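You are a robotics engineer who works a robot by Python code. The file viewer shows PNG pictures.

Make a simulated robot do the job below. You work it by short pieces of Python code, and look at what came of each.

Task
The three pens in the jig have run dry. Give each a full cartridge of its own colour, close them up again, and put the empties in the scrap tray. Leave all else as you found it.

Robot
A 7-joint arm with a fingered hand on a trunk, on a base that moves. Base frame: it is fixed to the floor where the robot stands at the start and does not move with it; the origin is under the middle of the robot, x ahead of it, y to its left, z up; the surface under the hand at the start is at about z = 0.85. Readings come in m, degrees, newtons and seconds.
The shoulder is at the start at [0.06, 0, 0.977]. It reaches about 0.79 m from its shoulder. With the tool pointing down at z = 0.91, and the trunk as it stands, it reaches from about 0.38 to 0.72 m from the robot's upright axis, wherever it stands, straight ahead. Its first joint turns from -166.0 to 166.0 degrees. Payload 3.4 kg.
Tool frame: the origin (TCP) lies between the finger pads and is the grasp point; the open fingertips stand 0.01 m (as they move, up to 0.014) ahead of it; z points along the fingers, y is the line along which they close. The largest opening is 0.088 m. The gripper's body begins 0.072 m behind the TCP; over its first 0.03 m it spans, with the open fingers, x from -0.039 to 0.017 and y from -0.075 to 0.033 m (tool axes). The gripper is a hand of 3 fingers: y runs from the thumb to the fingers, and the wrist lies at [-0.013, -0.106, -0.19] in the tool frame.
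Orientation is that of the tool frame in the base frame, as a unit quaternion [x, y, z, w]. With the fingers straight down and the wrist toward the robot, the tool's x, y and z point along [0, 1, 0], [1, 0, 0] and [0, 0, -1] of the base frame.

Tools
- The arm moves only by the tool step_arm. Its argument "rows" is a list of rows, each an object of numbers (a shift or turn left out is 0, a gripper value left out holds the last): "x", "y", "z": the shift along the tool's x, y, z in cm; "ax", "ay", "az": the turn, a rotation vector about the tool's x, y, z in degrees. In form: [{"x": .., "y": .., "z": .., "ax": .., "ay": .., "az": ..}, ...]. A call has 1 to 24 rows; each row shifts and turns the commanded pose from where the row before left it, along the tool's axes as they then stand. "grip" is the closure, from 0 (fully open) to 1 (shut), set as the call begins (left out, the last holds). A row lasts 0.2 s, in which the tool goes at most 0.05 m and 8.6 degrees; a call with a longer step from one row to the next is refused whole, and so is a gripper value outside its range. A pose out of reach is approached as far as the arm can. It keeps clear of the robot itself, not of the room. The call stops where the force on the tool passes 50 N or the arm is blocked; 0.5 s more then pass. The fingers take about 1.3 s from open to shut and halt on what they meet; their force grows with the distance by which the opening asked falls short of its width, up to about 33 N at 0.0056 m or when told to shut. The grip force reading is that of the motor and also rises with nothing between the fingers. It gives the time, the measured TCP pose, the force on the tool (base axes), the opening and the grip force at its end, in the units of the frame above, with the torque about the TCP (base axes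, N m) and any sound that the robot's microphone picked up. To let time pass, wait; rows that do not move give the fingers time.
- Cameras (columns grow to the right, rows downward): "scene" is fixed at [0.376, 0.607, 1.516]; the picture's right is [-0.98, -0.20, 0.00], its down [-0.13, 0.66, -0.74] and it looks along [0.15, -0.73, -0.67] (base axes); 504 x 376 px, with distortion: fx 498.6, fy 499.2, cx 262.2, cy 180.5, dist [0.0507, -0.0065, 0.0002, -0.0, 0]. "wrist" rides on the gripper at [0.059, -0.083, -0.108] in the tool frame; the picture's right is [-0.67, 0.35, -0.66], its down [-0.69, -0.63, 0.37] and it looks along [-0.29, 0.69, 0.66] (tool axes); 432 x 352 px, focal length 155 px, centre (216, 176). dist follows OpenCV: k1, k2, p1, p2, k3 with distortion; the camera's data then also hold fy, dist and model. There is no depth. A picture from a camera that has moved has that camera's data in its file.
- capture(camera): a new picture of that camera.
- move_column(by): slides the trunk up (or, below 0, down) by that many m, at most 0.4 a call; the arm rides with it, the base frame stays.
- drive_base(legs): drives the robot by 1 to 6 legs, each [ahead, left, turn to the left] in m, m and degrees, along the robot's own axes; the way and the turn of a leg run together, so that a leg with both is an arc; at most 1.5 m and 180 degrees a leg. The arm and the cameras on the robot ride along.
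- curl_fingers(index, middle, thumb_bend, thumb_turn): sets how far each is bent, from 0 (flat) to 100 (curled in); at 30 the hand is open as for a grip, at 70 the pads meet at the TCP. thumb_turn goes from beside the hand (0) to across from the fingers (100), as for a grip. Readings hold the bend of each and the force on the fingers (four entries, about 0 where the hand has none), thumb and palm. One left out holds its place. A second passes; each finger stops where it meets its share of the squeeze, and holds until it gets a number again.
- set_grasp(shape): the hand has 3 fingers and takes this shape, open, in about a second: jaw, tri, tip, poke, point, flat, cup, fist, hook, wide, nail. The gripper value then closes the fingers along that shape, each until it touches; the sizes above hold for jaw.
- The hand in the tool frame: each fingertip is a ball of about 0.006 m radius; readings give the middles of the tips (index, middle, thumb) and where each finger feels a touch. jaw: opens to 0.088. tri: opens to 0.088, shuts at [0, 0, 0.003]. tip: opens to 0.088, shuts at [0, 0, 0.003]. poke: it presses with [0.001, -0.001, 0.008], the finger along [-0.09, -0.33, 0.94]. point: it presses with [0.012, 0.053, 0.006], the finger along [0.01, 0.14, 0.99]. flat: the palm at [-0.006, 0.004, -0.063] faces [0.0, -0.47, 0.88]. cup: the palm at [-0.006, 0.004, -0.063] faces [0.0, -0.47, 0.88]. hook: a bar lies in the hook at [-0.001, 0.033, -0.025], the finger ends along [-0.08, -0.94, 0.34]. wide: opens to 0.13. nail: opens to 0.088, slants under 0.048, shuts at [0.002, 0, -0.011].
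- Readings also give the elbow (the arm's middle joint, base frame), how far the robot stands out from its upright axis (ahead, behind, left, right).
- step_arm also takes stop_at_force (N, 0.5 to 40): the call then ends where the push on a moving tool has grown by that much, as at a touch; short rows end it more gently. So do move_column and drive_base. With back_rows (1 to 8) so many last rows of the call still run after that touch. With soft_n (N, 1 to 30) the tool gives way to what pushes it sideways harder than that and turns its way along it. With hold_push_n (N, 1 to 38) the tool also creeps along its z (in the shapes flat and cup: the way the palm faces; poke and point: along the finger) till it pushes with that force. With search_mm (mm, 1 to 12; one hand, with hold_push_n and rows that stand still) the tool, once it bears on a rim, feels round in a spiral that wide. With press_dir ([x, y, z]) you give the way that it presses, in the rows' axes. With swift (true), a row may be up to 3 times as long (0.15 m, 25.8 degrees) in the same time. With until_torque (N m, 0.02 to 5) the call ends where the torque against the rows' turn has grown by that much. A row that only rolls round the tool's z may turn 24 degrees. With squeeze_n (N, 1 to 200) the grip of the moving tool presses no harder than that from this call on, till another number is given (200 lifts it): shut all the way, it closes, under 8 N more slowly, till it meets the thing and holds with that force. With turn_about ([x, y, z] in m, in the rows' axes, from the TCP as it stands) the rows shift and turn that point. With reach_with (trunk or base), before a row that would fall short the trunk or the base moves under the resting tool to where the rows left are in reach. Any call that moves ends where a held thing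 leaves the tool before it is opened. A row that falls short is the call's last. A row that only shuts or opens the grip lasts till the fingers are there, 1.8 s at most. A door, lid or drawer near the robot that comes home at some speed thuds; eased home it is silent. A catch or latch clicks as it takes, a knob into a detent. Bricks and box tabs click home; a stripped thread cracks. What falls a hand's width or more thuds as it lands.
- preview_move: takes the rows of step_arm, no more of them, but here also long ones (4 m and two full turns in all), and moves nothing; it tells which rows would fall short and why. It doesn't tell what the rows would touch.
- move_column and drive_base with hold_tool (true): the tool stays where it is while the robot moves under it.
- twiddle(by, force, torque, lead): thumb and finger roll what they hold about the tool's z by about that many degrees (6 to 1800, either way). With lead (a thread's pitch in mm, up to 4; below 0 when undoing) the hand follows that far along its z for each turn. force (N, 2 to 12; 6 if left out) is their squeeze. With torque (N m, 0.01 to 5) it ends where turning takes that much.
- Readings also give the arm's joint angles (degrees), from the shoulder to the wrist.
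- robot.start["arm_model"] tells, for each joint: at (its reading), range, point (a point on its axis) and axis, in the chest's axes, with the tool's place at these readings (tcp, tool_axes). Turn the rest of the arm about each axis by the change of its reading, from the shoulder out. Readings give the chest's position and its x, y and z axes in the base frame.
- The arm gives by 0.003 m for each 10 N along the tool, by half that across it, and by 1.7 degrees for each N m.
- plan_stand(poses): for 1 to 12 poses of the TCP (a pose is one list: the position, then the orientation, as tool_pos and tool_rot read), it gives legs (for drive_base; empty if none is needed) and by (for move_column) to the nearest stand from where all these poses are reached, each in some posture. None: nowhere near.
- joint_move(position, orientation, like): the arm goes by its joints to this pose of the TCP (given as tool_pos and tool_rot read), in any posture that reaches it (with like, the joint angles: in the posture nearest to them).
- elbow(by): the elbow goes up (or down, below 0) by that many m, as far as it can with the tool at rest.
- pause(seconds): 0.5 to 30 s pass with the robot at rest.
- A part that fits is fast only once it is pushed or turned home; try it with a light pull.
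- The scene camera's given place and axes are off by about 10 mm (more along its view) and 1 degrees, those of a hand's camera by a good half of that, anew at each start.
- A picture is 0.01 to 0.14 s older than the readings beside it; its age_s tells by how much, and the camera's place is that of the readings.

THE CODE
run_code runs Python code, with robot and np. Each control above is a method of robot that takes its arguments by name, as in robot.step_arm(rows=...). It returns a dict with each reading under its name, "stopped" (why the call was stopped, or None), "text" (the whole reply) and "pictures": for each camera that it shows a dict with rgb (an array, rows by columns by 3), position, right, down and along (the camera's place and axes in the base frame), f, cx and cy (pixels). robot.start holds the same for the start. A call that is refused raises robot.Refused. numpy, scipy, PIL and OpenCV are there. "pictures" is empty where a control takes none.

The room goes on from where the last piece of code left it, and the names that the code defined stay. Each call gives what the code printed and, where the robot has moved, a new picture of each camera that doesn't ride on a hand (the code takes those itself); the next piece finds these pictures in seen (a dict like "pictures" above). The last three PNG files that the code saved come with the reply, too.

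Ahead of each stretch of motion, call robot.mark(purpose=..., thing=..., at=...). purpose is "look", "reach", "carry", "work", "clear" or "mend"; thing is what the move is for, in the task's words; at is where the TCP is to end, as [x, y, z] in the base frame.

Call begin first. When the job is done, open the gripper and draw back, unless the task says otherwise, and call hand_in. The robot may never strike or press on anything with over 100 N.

Request:
begin()

```text
The code runs in /workdir/runs/start0.
clock: 0.0
tool_pos: [0.4616, 0.0526, 1.069]
tool_rot: [0.707, 0.707, 0.0, 0.0]
wrist_force: [0.3, 0.1, -0.8]
moment: [0.0, -0.01, -0.03]
finger_gap: 0.0875
grasp_force: 0.1
shape: jaw
bend: [30.0, 30.0, 30.0, 97.0]
finger forces: [0.1, 0.1, 0.0, 0.1, 0.0, 0.0]
fingertips: [[0.0056, 0.049, 0.0028], [-0.0089, 0.0496, 0.0028], [0.0002, -0.0497, 0.0012]]
joint angles: [-4.2, -10.2, 2.9, 102.9, -5.0, 50.6, 9.1]
elbow: [0.0471, -0.0, 1.2368]
trunk travel left (down, up): [-0.45, 0.14]
robot x, y, heading: [0.003, 0.0019, -0.1]
stands out: [0.526, 0.245, 0.239, 0.237]
chest position: [0.0002, 0.0008, 0.9773]
chest axes: [[1.0, 0.0, 0.0005], [0.0, 1.0, -0.0006], [-0.0005, 0.0006, 1.0]]
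at 0 s; pictures: scene
```

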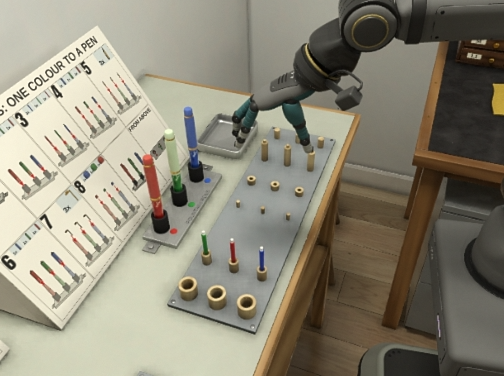

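```python
import numpy as np, cv2
from PIL import Image
print(robot.start.keys())
for k,v in robot.start.items():
    if k not in('pictures','text'): print(k,v)
def save(p,name,s=3,crop=None):
    im=Image.fromarray(p['rgb'])
    if crop: im=im.crop(crop)
    im=im.resize((int(im.width*s),int(im.height*s)),Image.LANCZOS); im.save(name)
sc=robot.capture(camera='scene'); wr=robot.capture(camera='wrist')
print(sc['text']); print(wr['text'])
ps=sc['pictures']['scene']; pw=wr['pictures']['wrist']
for p in (ps,pw): print({k:v for k,v in p.items() if k!='rgb'})
save(ps,'s.png',3); save(pw,'w.png',3)
save(ps,'s2.png',5,(0,20,200,340))
```

```text
dict_keys(['stopped', 'text', 'clock', 'tool_pos', 'tool_rot', 'wrist_force', 'moment', 'finger_gap', 'grasp_force', 'shape', 'bend', 'finger forces', 'fingertips', 'joint angles', 'elbow', 'trunk travel left (down, up)', 'robot x, y, heading', 'stands out', 'chest position', 'chest axes', 'pictures', 'arm_model'])
stopped None
clock 0.0
tool_pos [0.4616, 0.0526, 1.069]
tool_rot [0.707, 0.707, 0.0, 0.0]
wrist_force [0.3, 0.1, -0.8]
moment [0.0, -0.01, -0.03]
finger_gap 0.0875
grasp_force 0.1
shape jaw
bend [30.0, 30.0, 30.0, 97.0]
finger forces [0.1, 0.1, 0.0, 0.1, 0.0, 0.0]
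fingertips [[0.0056, 0.049, 0.0028], [-0.0089, 0.0496, 0.0028], [0.0002, -0.0497, 0.0012]]
joint angles [-4.2, -10.2, 2.9, 102.9, -5.0, 50.6, 9.1]
elbow [0.0471, -0.0, 1.2368]
trunk travel left (down, up) [-0.45, 0.14]
robot x, y, heading [0.003, 0.0019, -0.1]
stands out [0.526, 0.245, 0.239, 0.237]
chest position [0.0002, 0.0008, 0.9773]
chest axes [[1.0, 0.0, 0.0005], [0.0, 1.0, -0.0006], [-0.0005, 0.0006, 1.0]]
arm_model {'at': [-4.21, -10.24, 2.89, 102.93, -4.96, 50.63, 9.11], 'range': [[-164.0, 164.0], [-84.0, 118.0], [-147.0, 147.0], [2.0, 147.0], [-164.0, 164.0], [-115.0, 115.0], [-172.0, 172.0]], 'point': [[0.0604, -0.0005, -0.1532], [0.0605, -0.0006, 0.0003], [0.0467, -0.0016, 0.0772], [0.0479, 0.0001, 0.2626], [0.1481, 0.0127, 0.2921], [0.3574, 0.0386, 0.2821], [0.3996, 0.0386, 0.2261]], 'axis': [[-0.0005, 0.0006, -1.0], [-0.0735, 0.9973, 0.0006], [-0.1768, -0.0136, 0.9842], [-0.1229, 0.9924, -0.0083], [0.9913, 0.1224, -0.0476], [-0.1265, 0.9874, -0.0946], [0.6015, 0.0005, -0.7989]], 'slides': [False, False, False, False, False, False, False], 'tcp': [0.4633, 0.0514, 0.0922], 'tool_axes': [[0.0, 1.0, 0.0006], [1.0, 0.0, -0.0004], [-0.0004, 0.0006, -1.0]]}
taken
taken
{'position': array([0.376, 0.607, 1.516]), 'right': array([-0.9806, -0.1961,  0.    ]), 'down': array([-0.1317,  0.6585, -0.741 ]), 'along': array([ 0.1453, -0.7266, -0.6715]), 'f': 498.6, 'cx': 262.2, 'cy': 180.5, 'fy': 499.2, 'dist': array([ 0.0507, -0.0065,  0.0002, -0.    ,  0.    ]), 'model': 'radial', 'age_s': 0.054}
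{'position': array([0.3776, 0.1112, 1.1778]), 'right': array([ 0.3476, -0.6694,  0.6566]), 'down': array([-0.6289, -0.6858, -0.3662]), 'along': array([ 0.6955, -0.2856, -0.6593]), 'f': 155.4, 'cx': 216.0, 'cy': 176.0, 'age_s': 0.05}
at 0 s; pictures: s.png, w.png, s2.png
```

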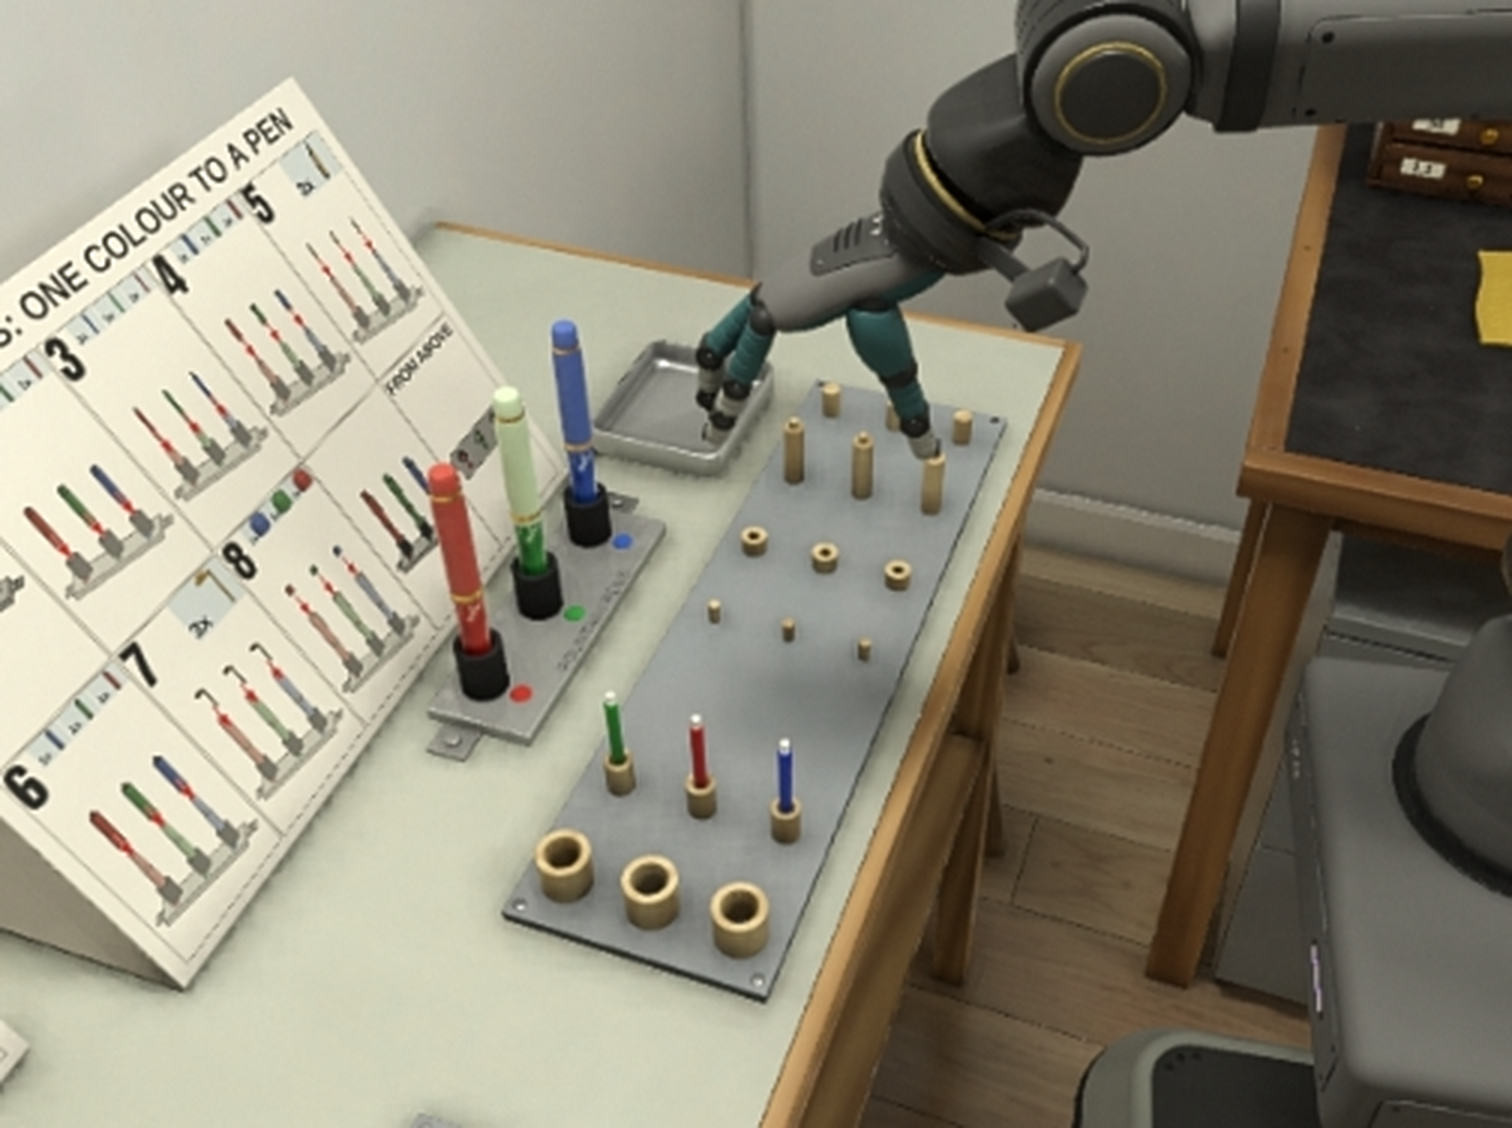

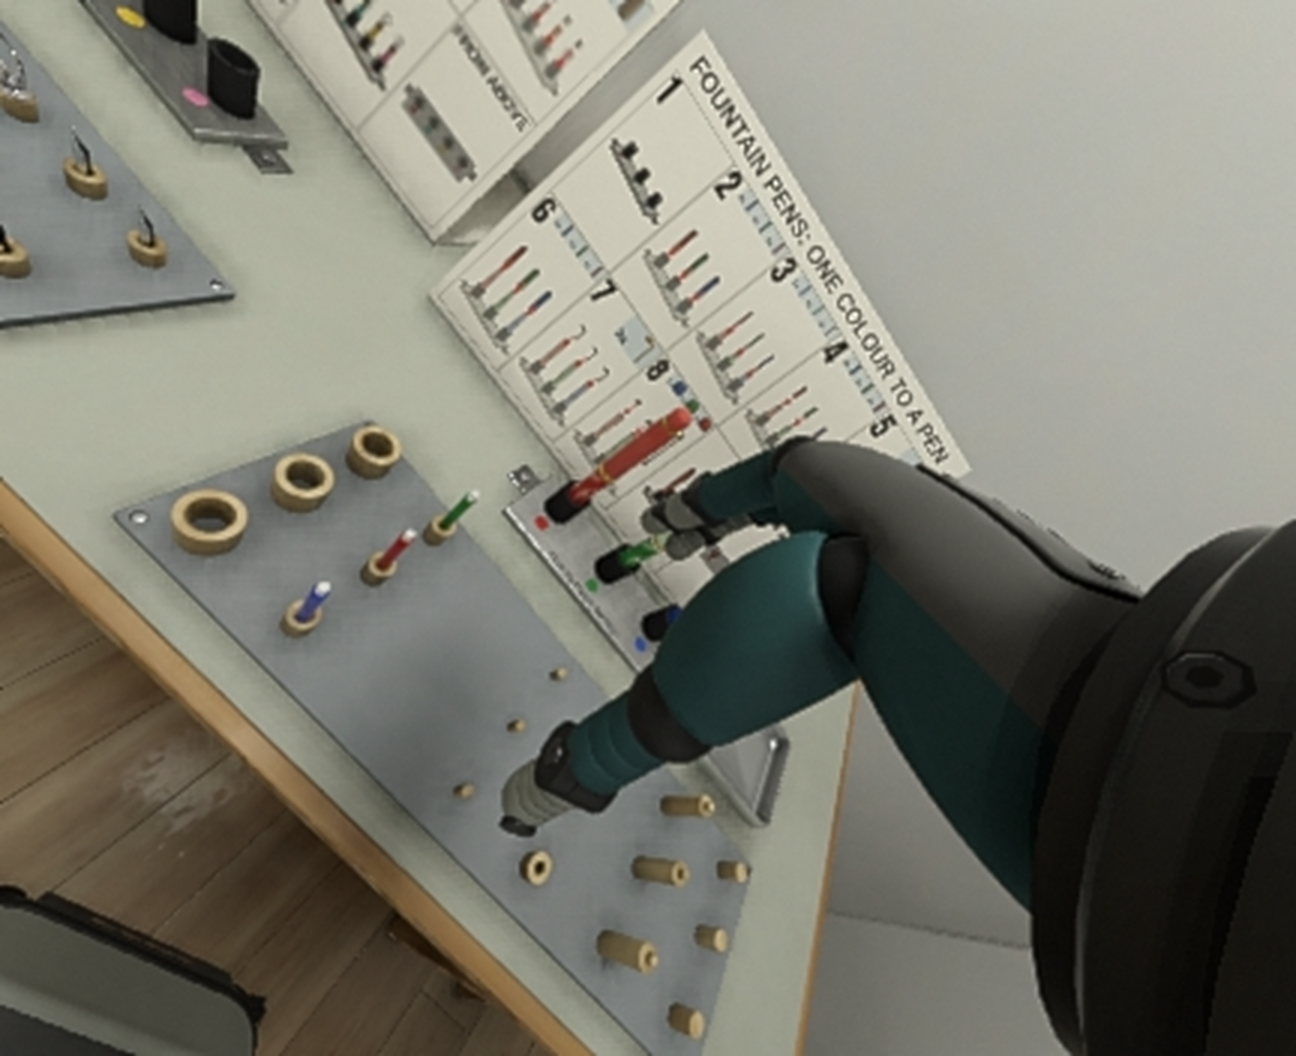

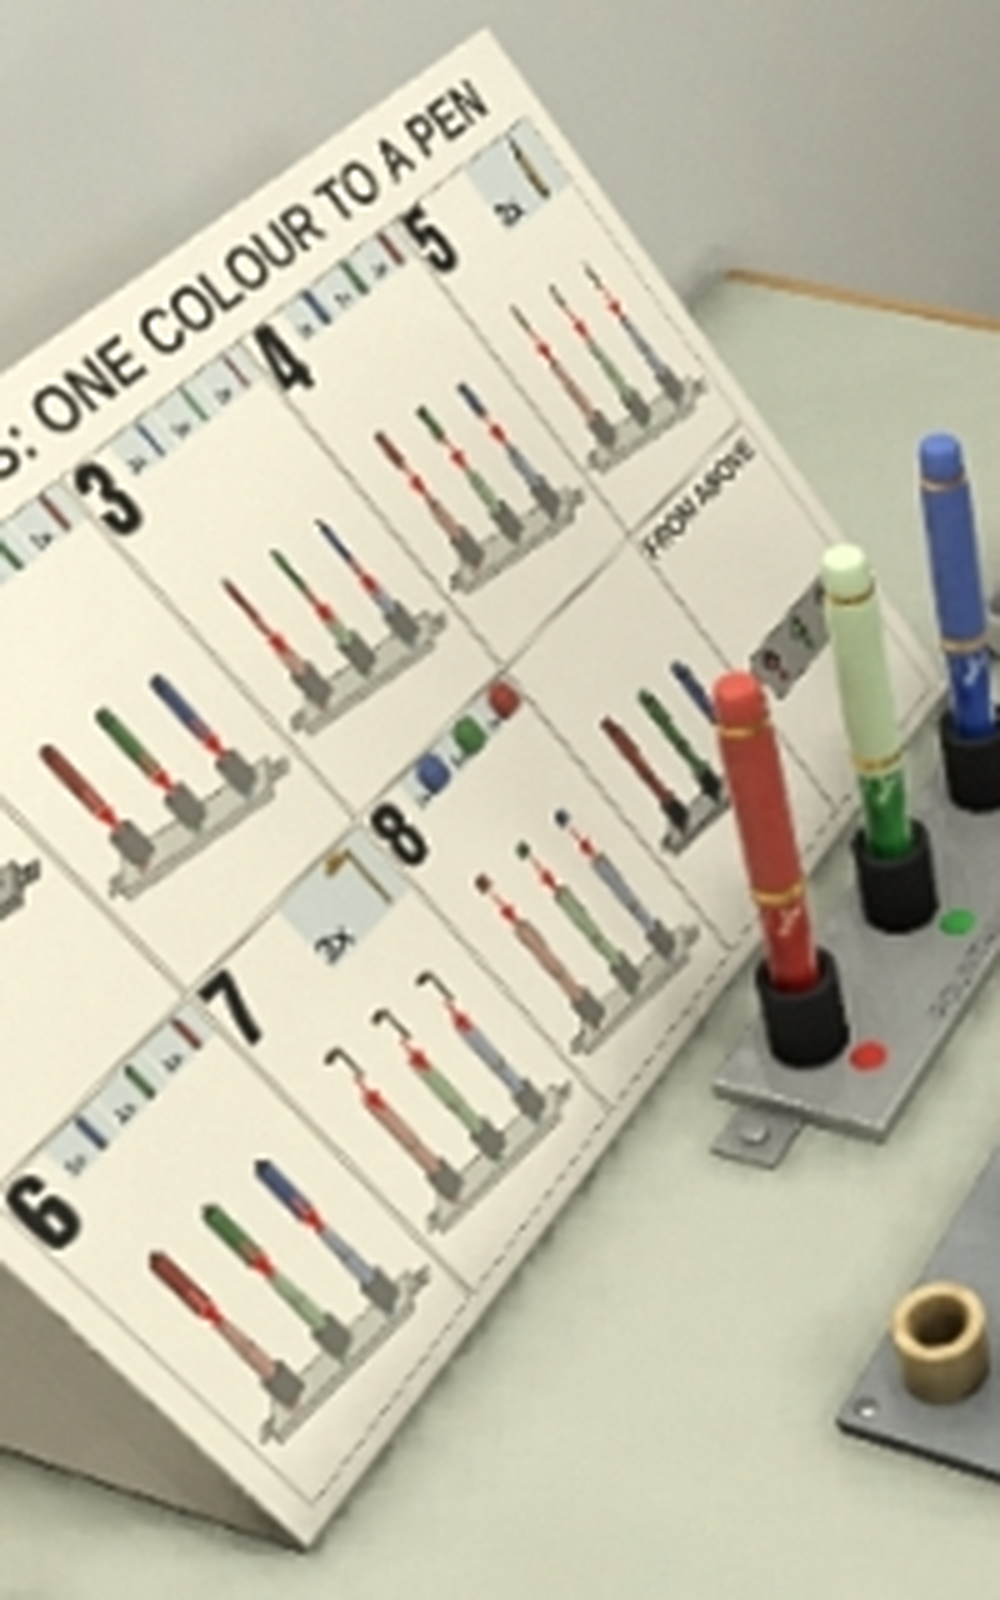

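```python
def savez(p,name,crop,s,grid=10):
    im=Image.fromarray(p['rgb']).crop(crop)
    im=im.resize((int(im.width*s),int(im.height*s)),Image.BICUBIC)
    a=np.array(im)
    if grid:
        for u in range((crop[0]//grid+1)*grid,crop[2],grid):
            x=int((u-crop[0]+.5)*s); cv2.line(a,(x,0),(x,10),(255,0,255),1); cv2.putText(a,str(u),(x-12,22),0,0.4,(255,0,255),1)
        for v in range((crop[1]//grid+1)*grid,crop[3],grid):
            y=int((v-crop[1]+.5)*s); cv2.line(a,(0,y),(10,y),(255,0,255),1); cv2.putText(a,str(v),(12,y+4),0,0.4,(255,0,255),1)
    Image.fromarray(a).save(name)
savez(ps,'a.png',(130,95,240,260),8)
savez(ps,'b.png',(160,115,345,340),6)
savez(pw,'c.png',(130,0,330,230),6)
ps0,pw0=ps,pw
```

```text
at 0 s; pictures: a.png, b.png, c.png
```

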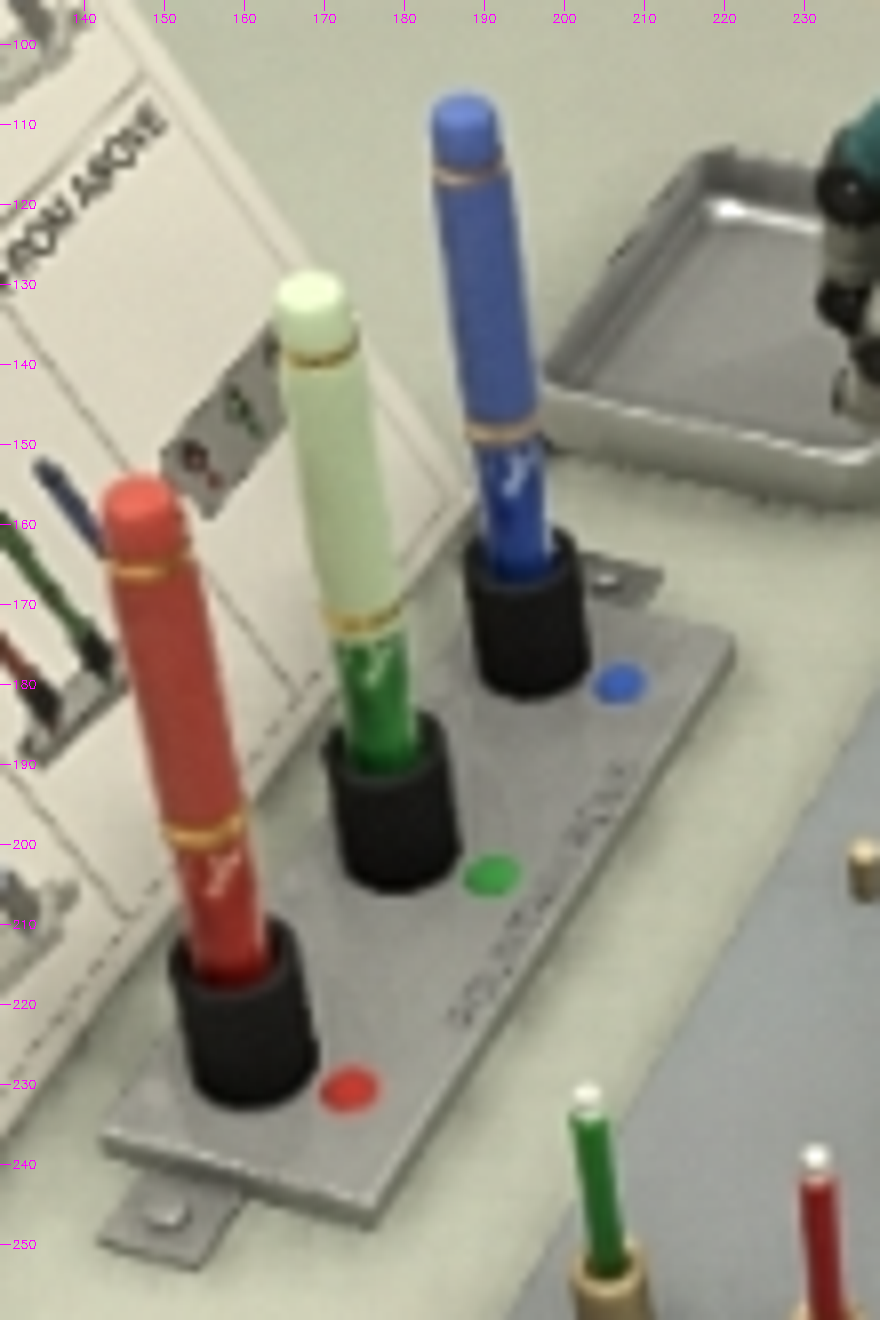

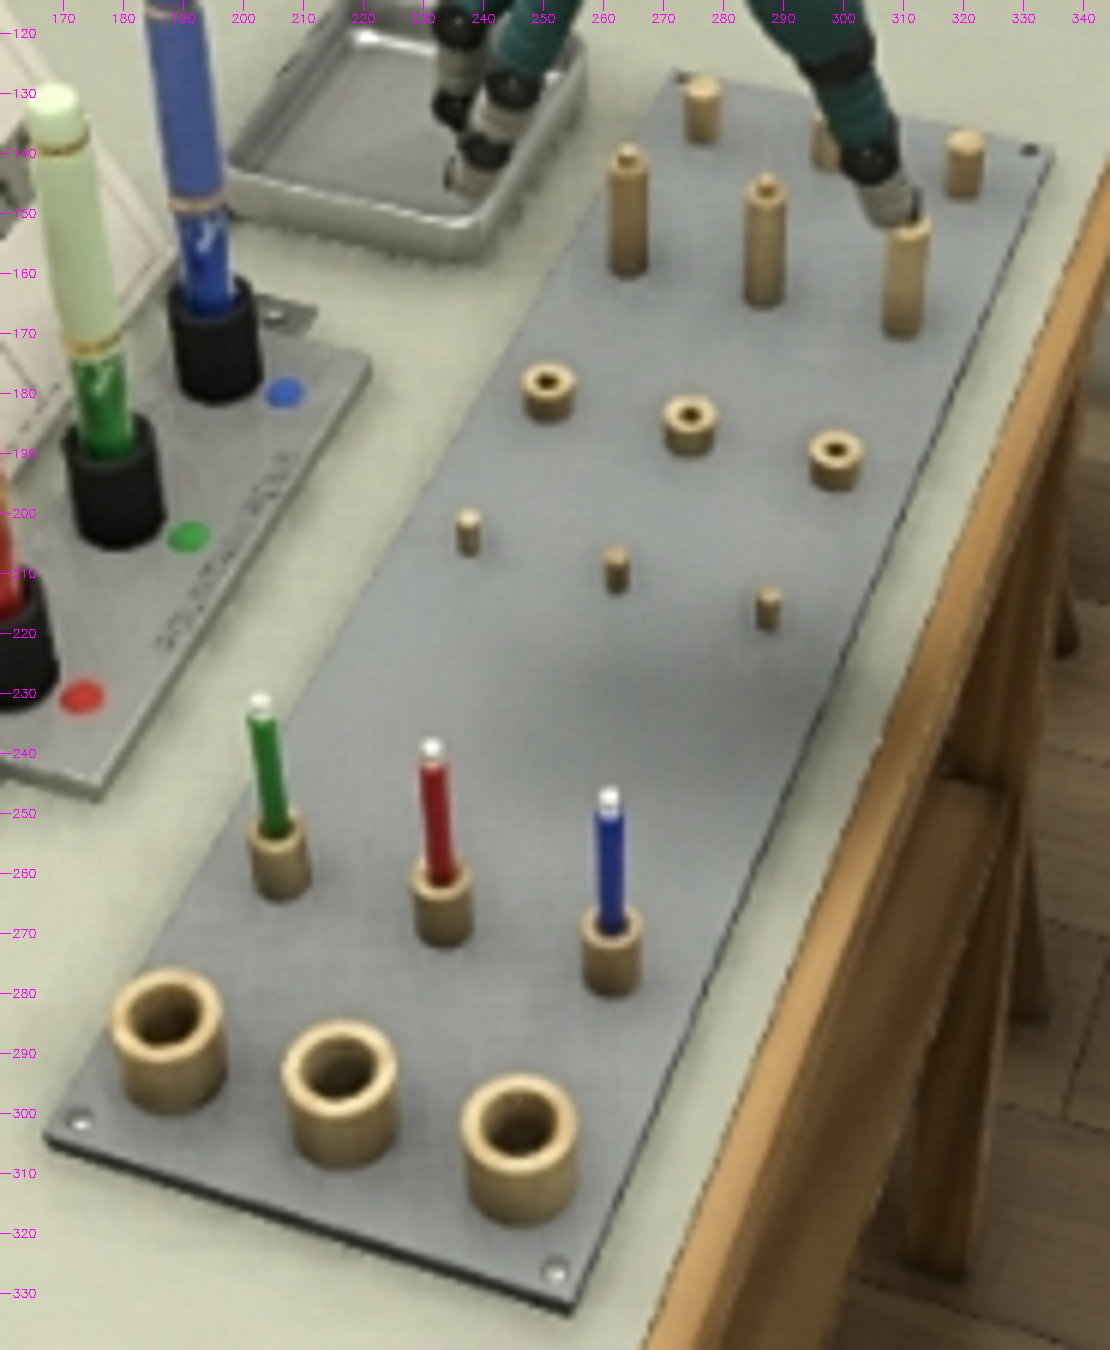

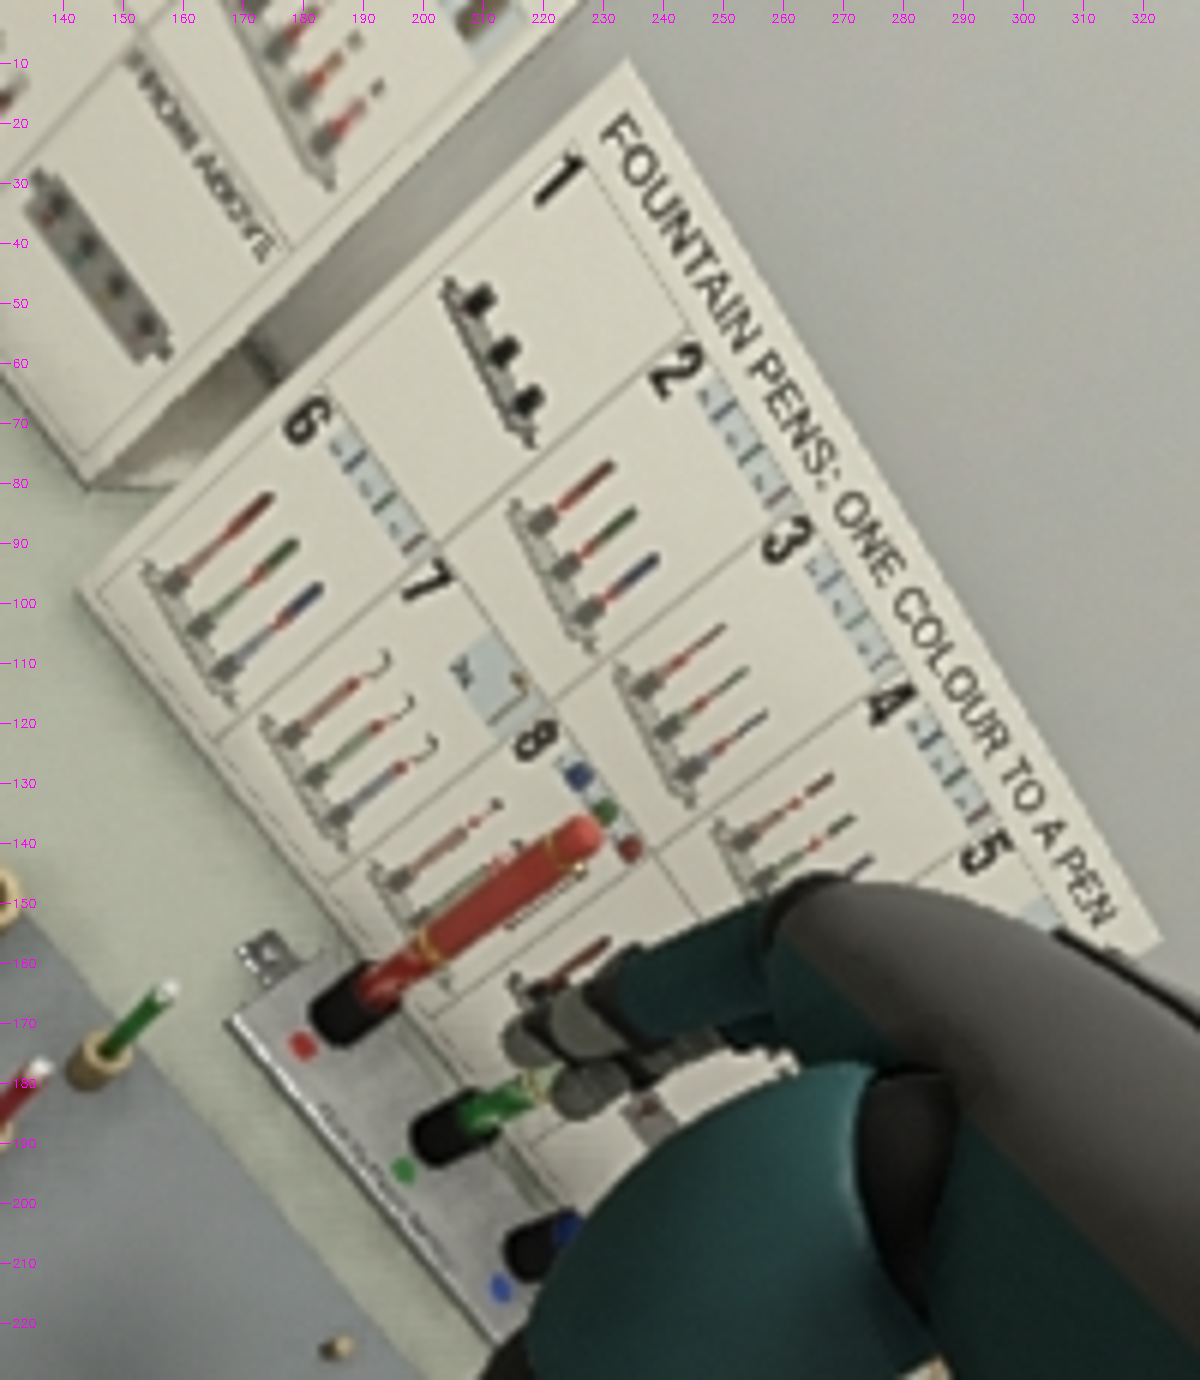

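```python
savez(pw,'a.png',(30,130,180,230),9)
savez(pw,'b.png',(140,205,275,352),9)
savez(ps,'c.png',(190,85,340,175),9)
```

```text
at 0 s; pictures: a.png, b.png, c.png
```

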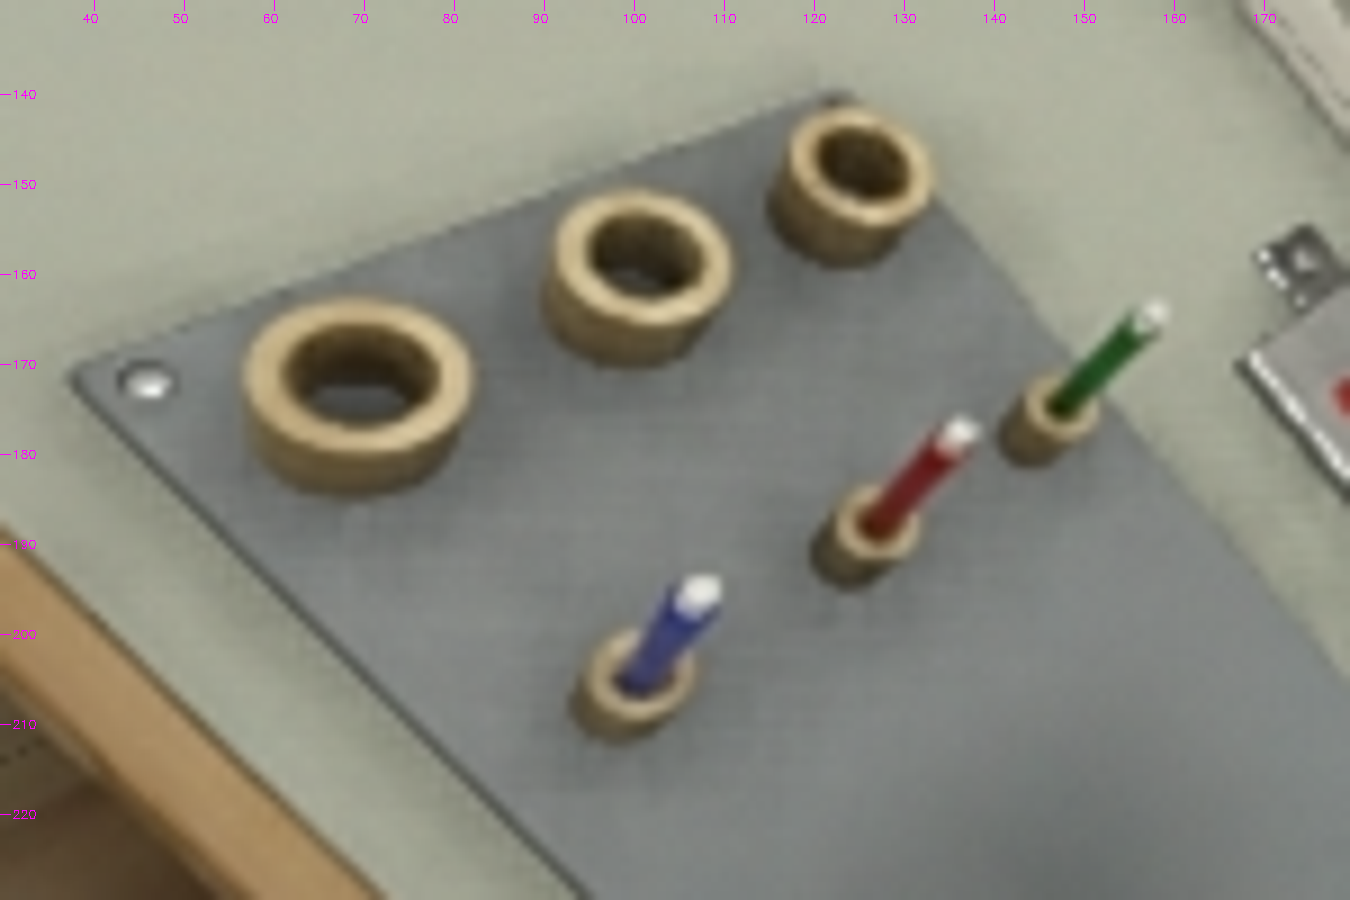

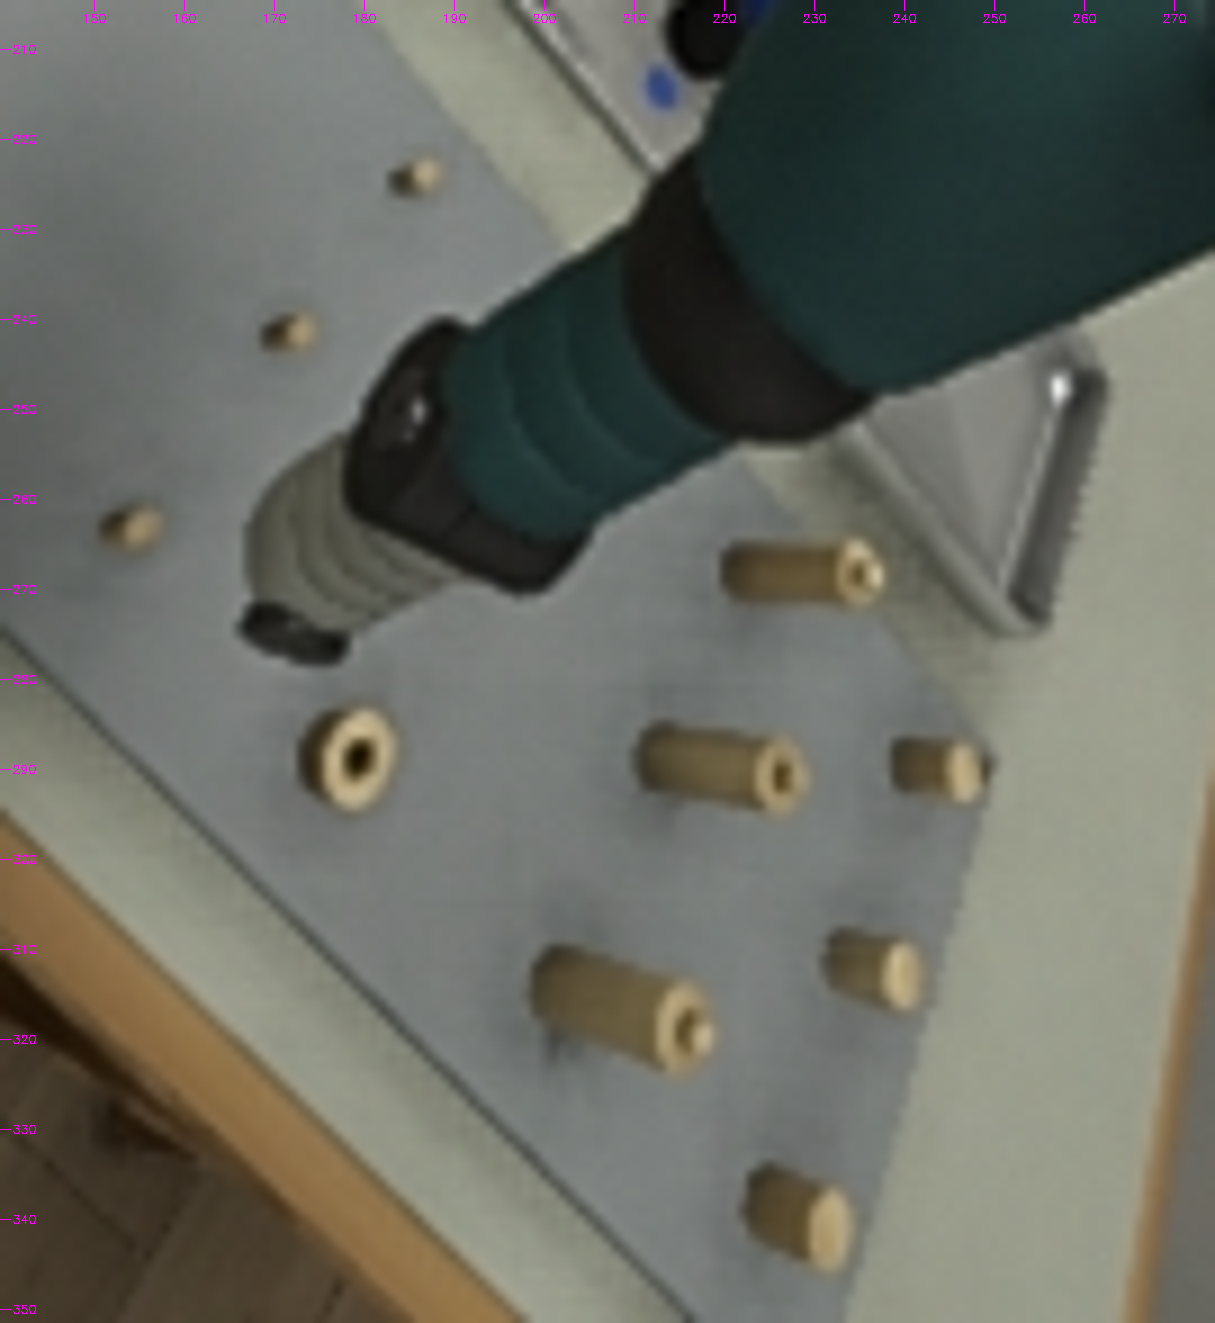

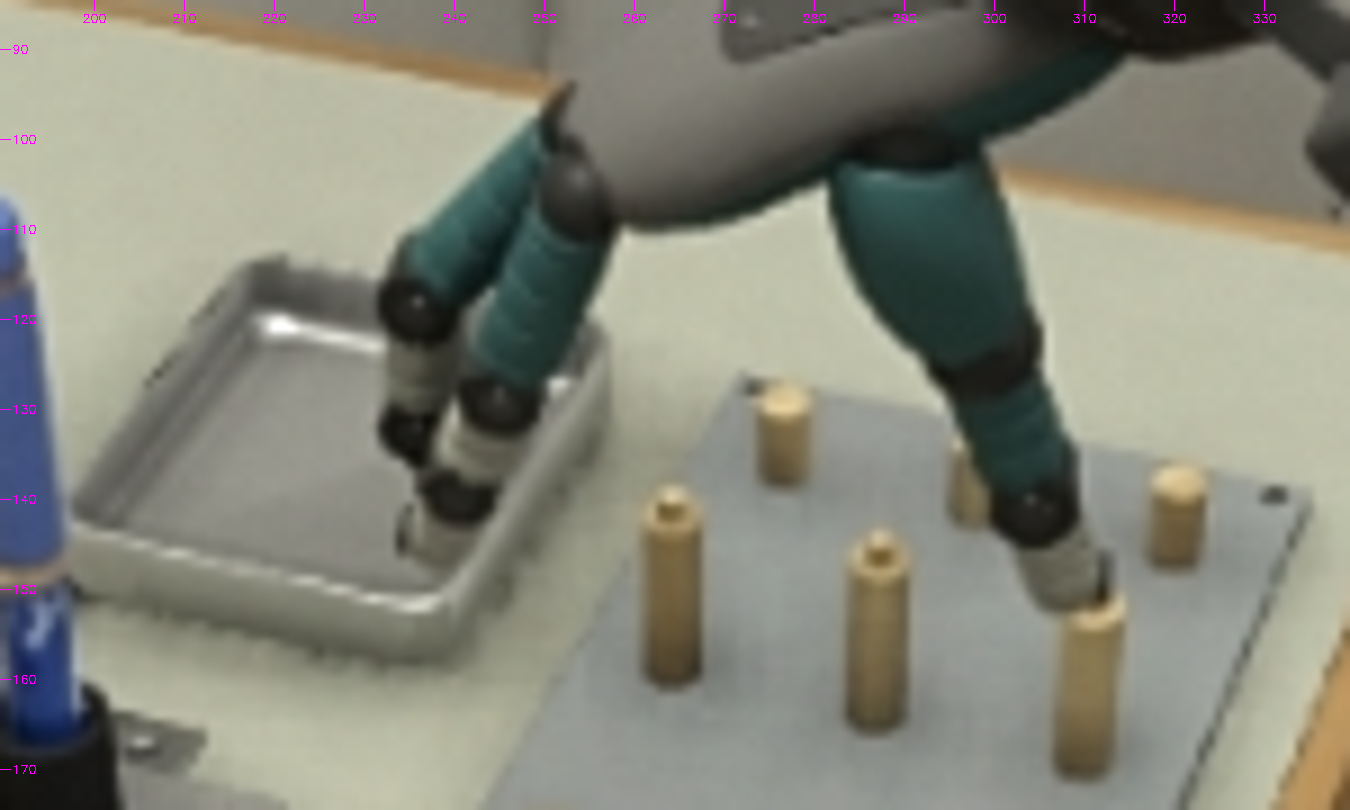

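```python
from scipy.spatial.transform import Rotation as Rot
from scipy.optimize import least_squares
np.set_printoptions(precision=4,suppress=True,linewidth=150)
def camR(p):
    R=np.array([p['right'],p['down'],p['along']]).T
    U,_,V=np.linalg.svd(R); return U@V
def proj_raw(p,C,R,X):
    X=np.atleast_2d(X); q=(X-C)@R
    x=q[:,0]/q[:,2]; y=q[:,1]/q[:,2]
    if 'dist' in p:
        k1,k2,p1,p2,k3=p['dist']; r2=x*x+y*y; g=1+k1*r2+k2*r2*r2
        x,y=x*g+2*p1*x*y+p2*(r2+2*x*x), y*g+p1*(r2+2*y*y)+2*p2*x*y
    return np.c_[p['cx']+p['f']*x, p['cy']+p.get('fy',p['f'])*y]
def Z(c,s,x,y): return (c[0]+x/s-.5,c[1]+y/s-.5)
Sb=lambda x,y:Z((160,115),6,x,y); Sa=lambda x,y:Z((130,95),8,x,y); Sc=lambda x,y:Z((190,85),9,x,y)
Wa=lambda x,y:Z((30,130),9,x,y); Wb=lambda x,y:Z((140,205),9,x,y); Wc=lambda x,y:Z((130,0),6,x,y)
pairs={
'ring1':(Sb(167,1017),Wa(861,166)),'ring2':(Sb(340,1068),Wa(643,257)),'ring3':(Sb(519,1124),Wa(359,376)),
'cg':(Sb(260,703),Wa(1154,313)),'cr':(Sb(432,747),Wa(961,431)),'cb':(Sb(609,796),Wa(702,591)),
'sp1':(Sb(468,517),Wb(427,174)),'sp2':(Sb(616,555),Wb(303,330)),'sp3':(Sb(768,595),Wb(146,526)),
'sr3':(Sb(836,449),Wb(358,758)),
'tp1':(Sc(673,494),Wb(872,574)),'tp2':(Sc(880,540),Wb(794,778)),
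'kp1':(Sc(785,399),Wb(963,773)),'kp3':(Sc(1179,481),Wb(829,1229)),
'screw3':(Sb(555,1272),Wa(146,382)),
'dotr':(Sa(350,1089),Wc(303,1046)),'dotg':(Sa(492,875),Wc(403,1170)),'dotb':(Sa(620,683),Wc(501,1289)),
'jscrew':(Sa(168,1214),Wc(270,955)),
'topr':(Sa(141,497),Wc(584,833)),
}
def ray(p,C,R,uv):
    if 'dist' in p:
        K=np.array([[p['f'],0,p['cx']],[0,p['fy'],p['cy']],[0,0,1]])
        x,y=cv2.undistortPoints(np.array([[uv]],float),K,np.array(p['dist'],float))[0,0]
    else: x,y=(uv[0]-p['cx'])/p['f'],(uv[1]-p['cy'])/p['f']
    d=R@np.array([x,y,1]); return C,d/np.linalg.norm(d)
def tri(rs):
    A=np.zeros((3,3));b=np.zeros(3)
    for C,d in rs:
        M=np.eye(3)-np.outer(d,d);A+=M;b+=M@C
    X=np.linalg.solve(A,b); return X,[np.linalg.norm(np.cross(X-C,d)) for C,d in rs]
P0={}
for k,(a,b) in pairs.items():
    X,e=tri([ray(ps0,ps0['position'],camR(ps0),a),ray(pw0,pw0['position'],camR(pw0),b)]); P0[k]=X
    print(k,X,np.round(e[0]*2000,1))
tp=np.array(robot.start['tool_pos']); tR=Rot.from_quat(robot.start['tool_rot']).as_matrix()
tips=np.array(robot.start['fingertips'])@tR.T+tp
print(proj_raw(ps0,ps0['position'],camR(ps0),tips)); print(proj_raw(pw0,pw0['position'],camR(pw0),tips))
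```

```text
ring1 [0.5716 0.1796 0.8805] 17.1
ring2 [0.523  0.1872 0.8839] 17.3
ring3 [0.475  0.1949 0.8867] 16.6
cg [0.563  0.1132 0.9272] 18.3
cr [0.5135 0.1218 0.932 ] 18.5
cb [0.465  0.1302 0.9361] 18.1
sp1 [ 0.5407 -0.0236  0.8664] 21.1
sp2 [ 0.4909 -0.0115  0.874 ] 20.7
sp3 [0.4426 0.0013 0.8826] 19.6
sr3 [ 0.4304 -0.058   0.8889] 21.3
tp1 [ 0.5275 -0.1986  0.876 ] 21.1
tp2 [ 0.4716 -0.1705  0.8938] 23.9
kp1 [ 0.5212 -0.3158  0.819 ] 21.5
kp3 [ 0.4028 -0.1277  0.9609] 22.9
screw3 [0.4616 0.218  0.863 ] 15.5
dotr [0.6402 0.0581 0.8522] 18.4
dotg [ 0.6304 -0.0137  0.8494] 19.6
dotb [ 0.6227 -0.0908  0.8426] 19.3
jscrew [0.6696 0.0949 0.8461] 17.9
topr [0.6687 0.0523 1.0109] 16.4
[[245.3282 148.7537]
 [247.1109 142.6366]
 [313.9125 154.0441]]
[[223.2278 170.495 ]
 [231.3437 178.6329]
 [186.844  256.7754]]
at 0 s; pictures: none, as the robot has not moved
```

```python
savez(pw0,'a.png',(195,130,265,200),16,5)
savez(ps0,'b.png',(222,120,322,165),14,5)
savez(ps0,'c.png',(50,60,160,200),10,10)
```

```text
at 0 s; pictures: a.png, b.png, c.png
```

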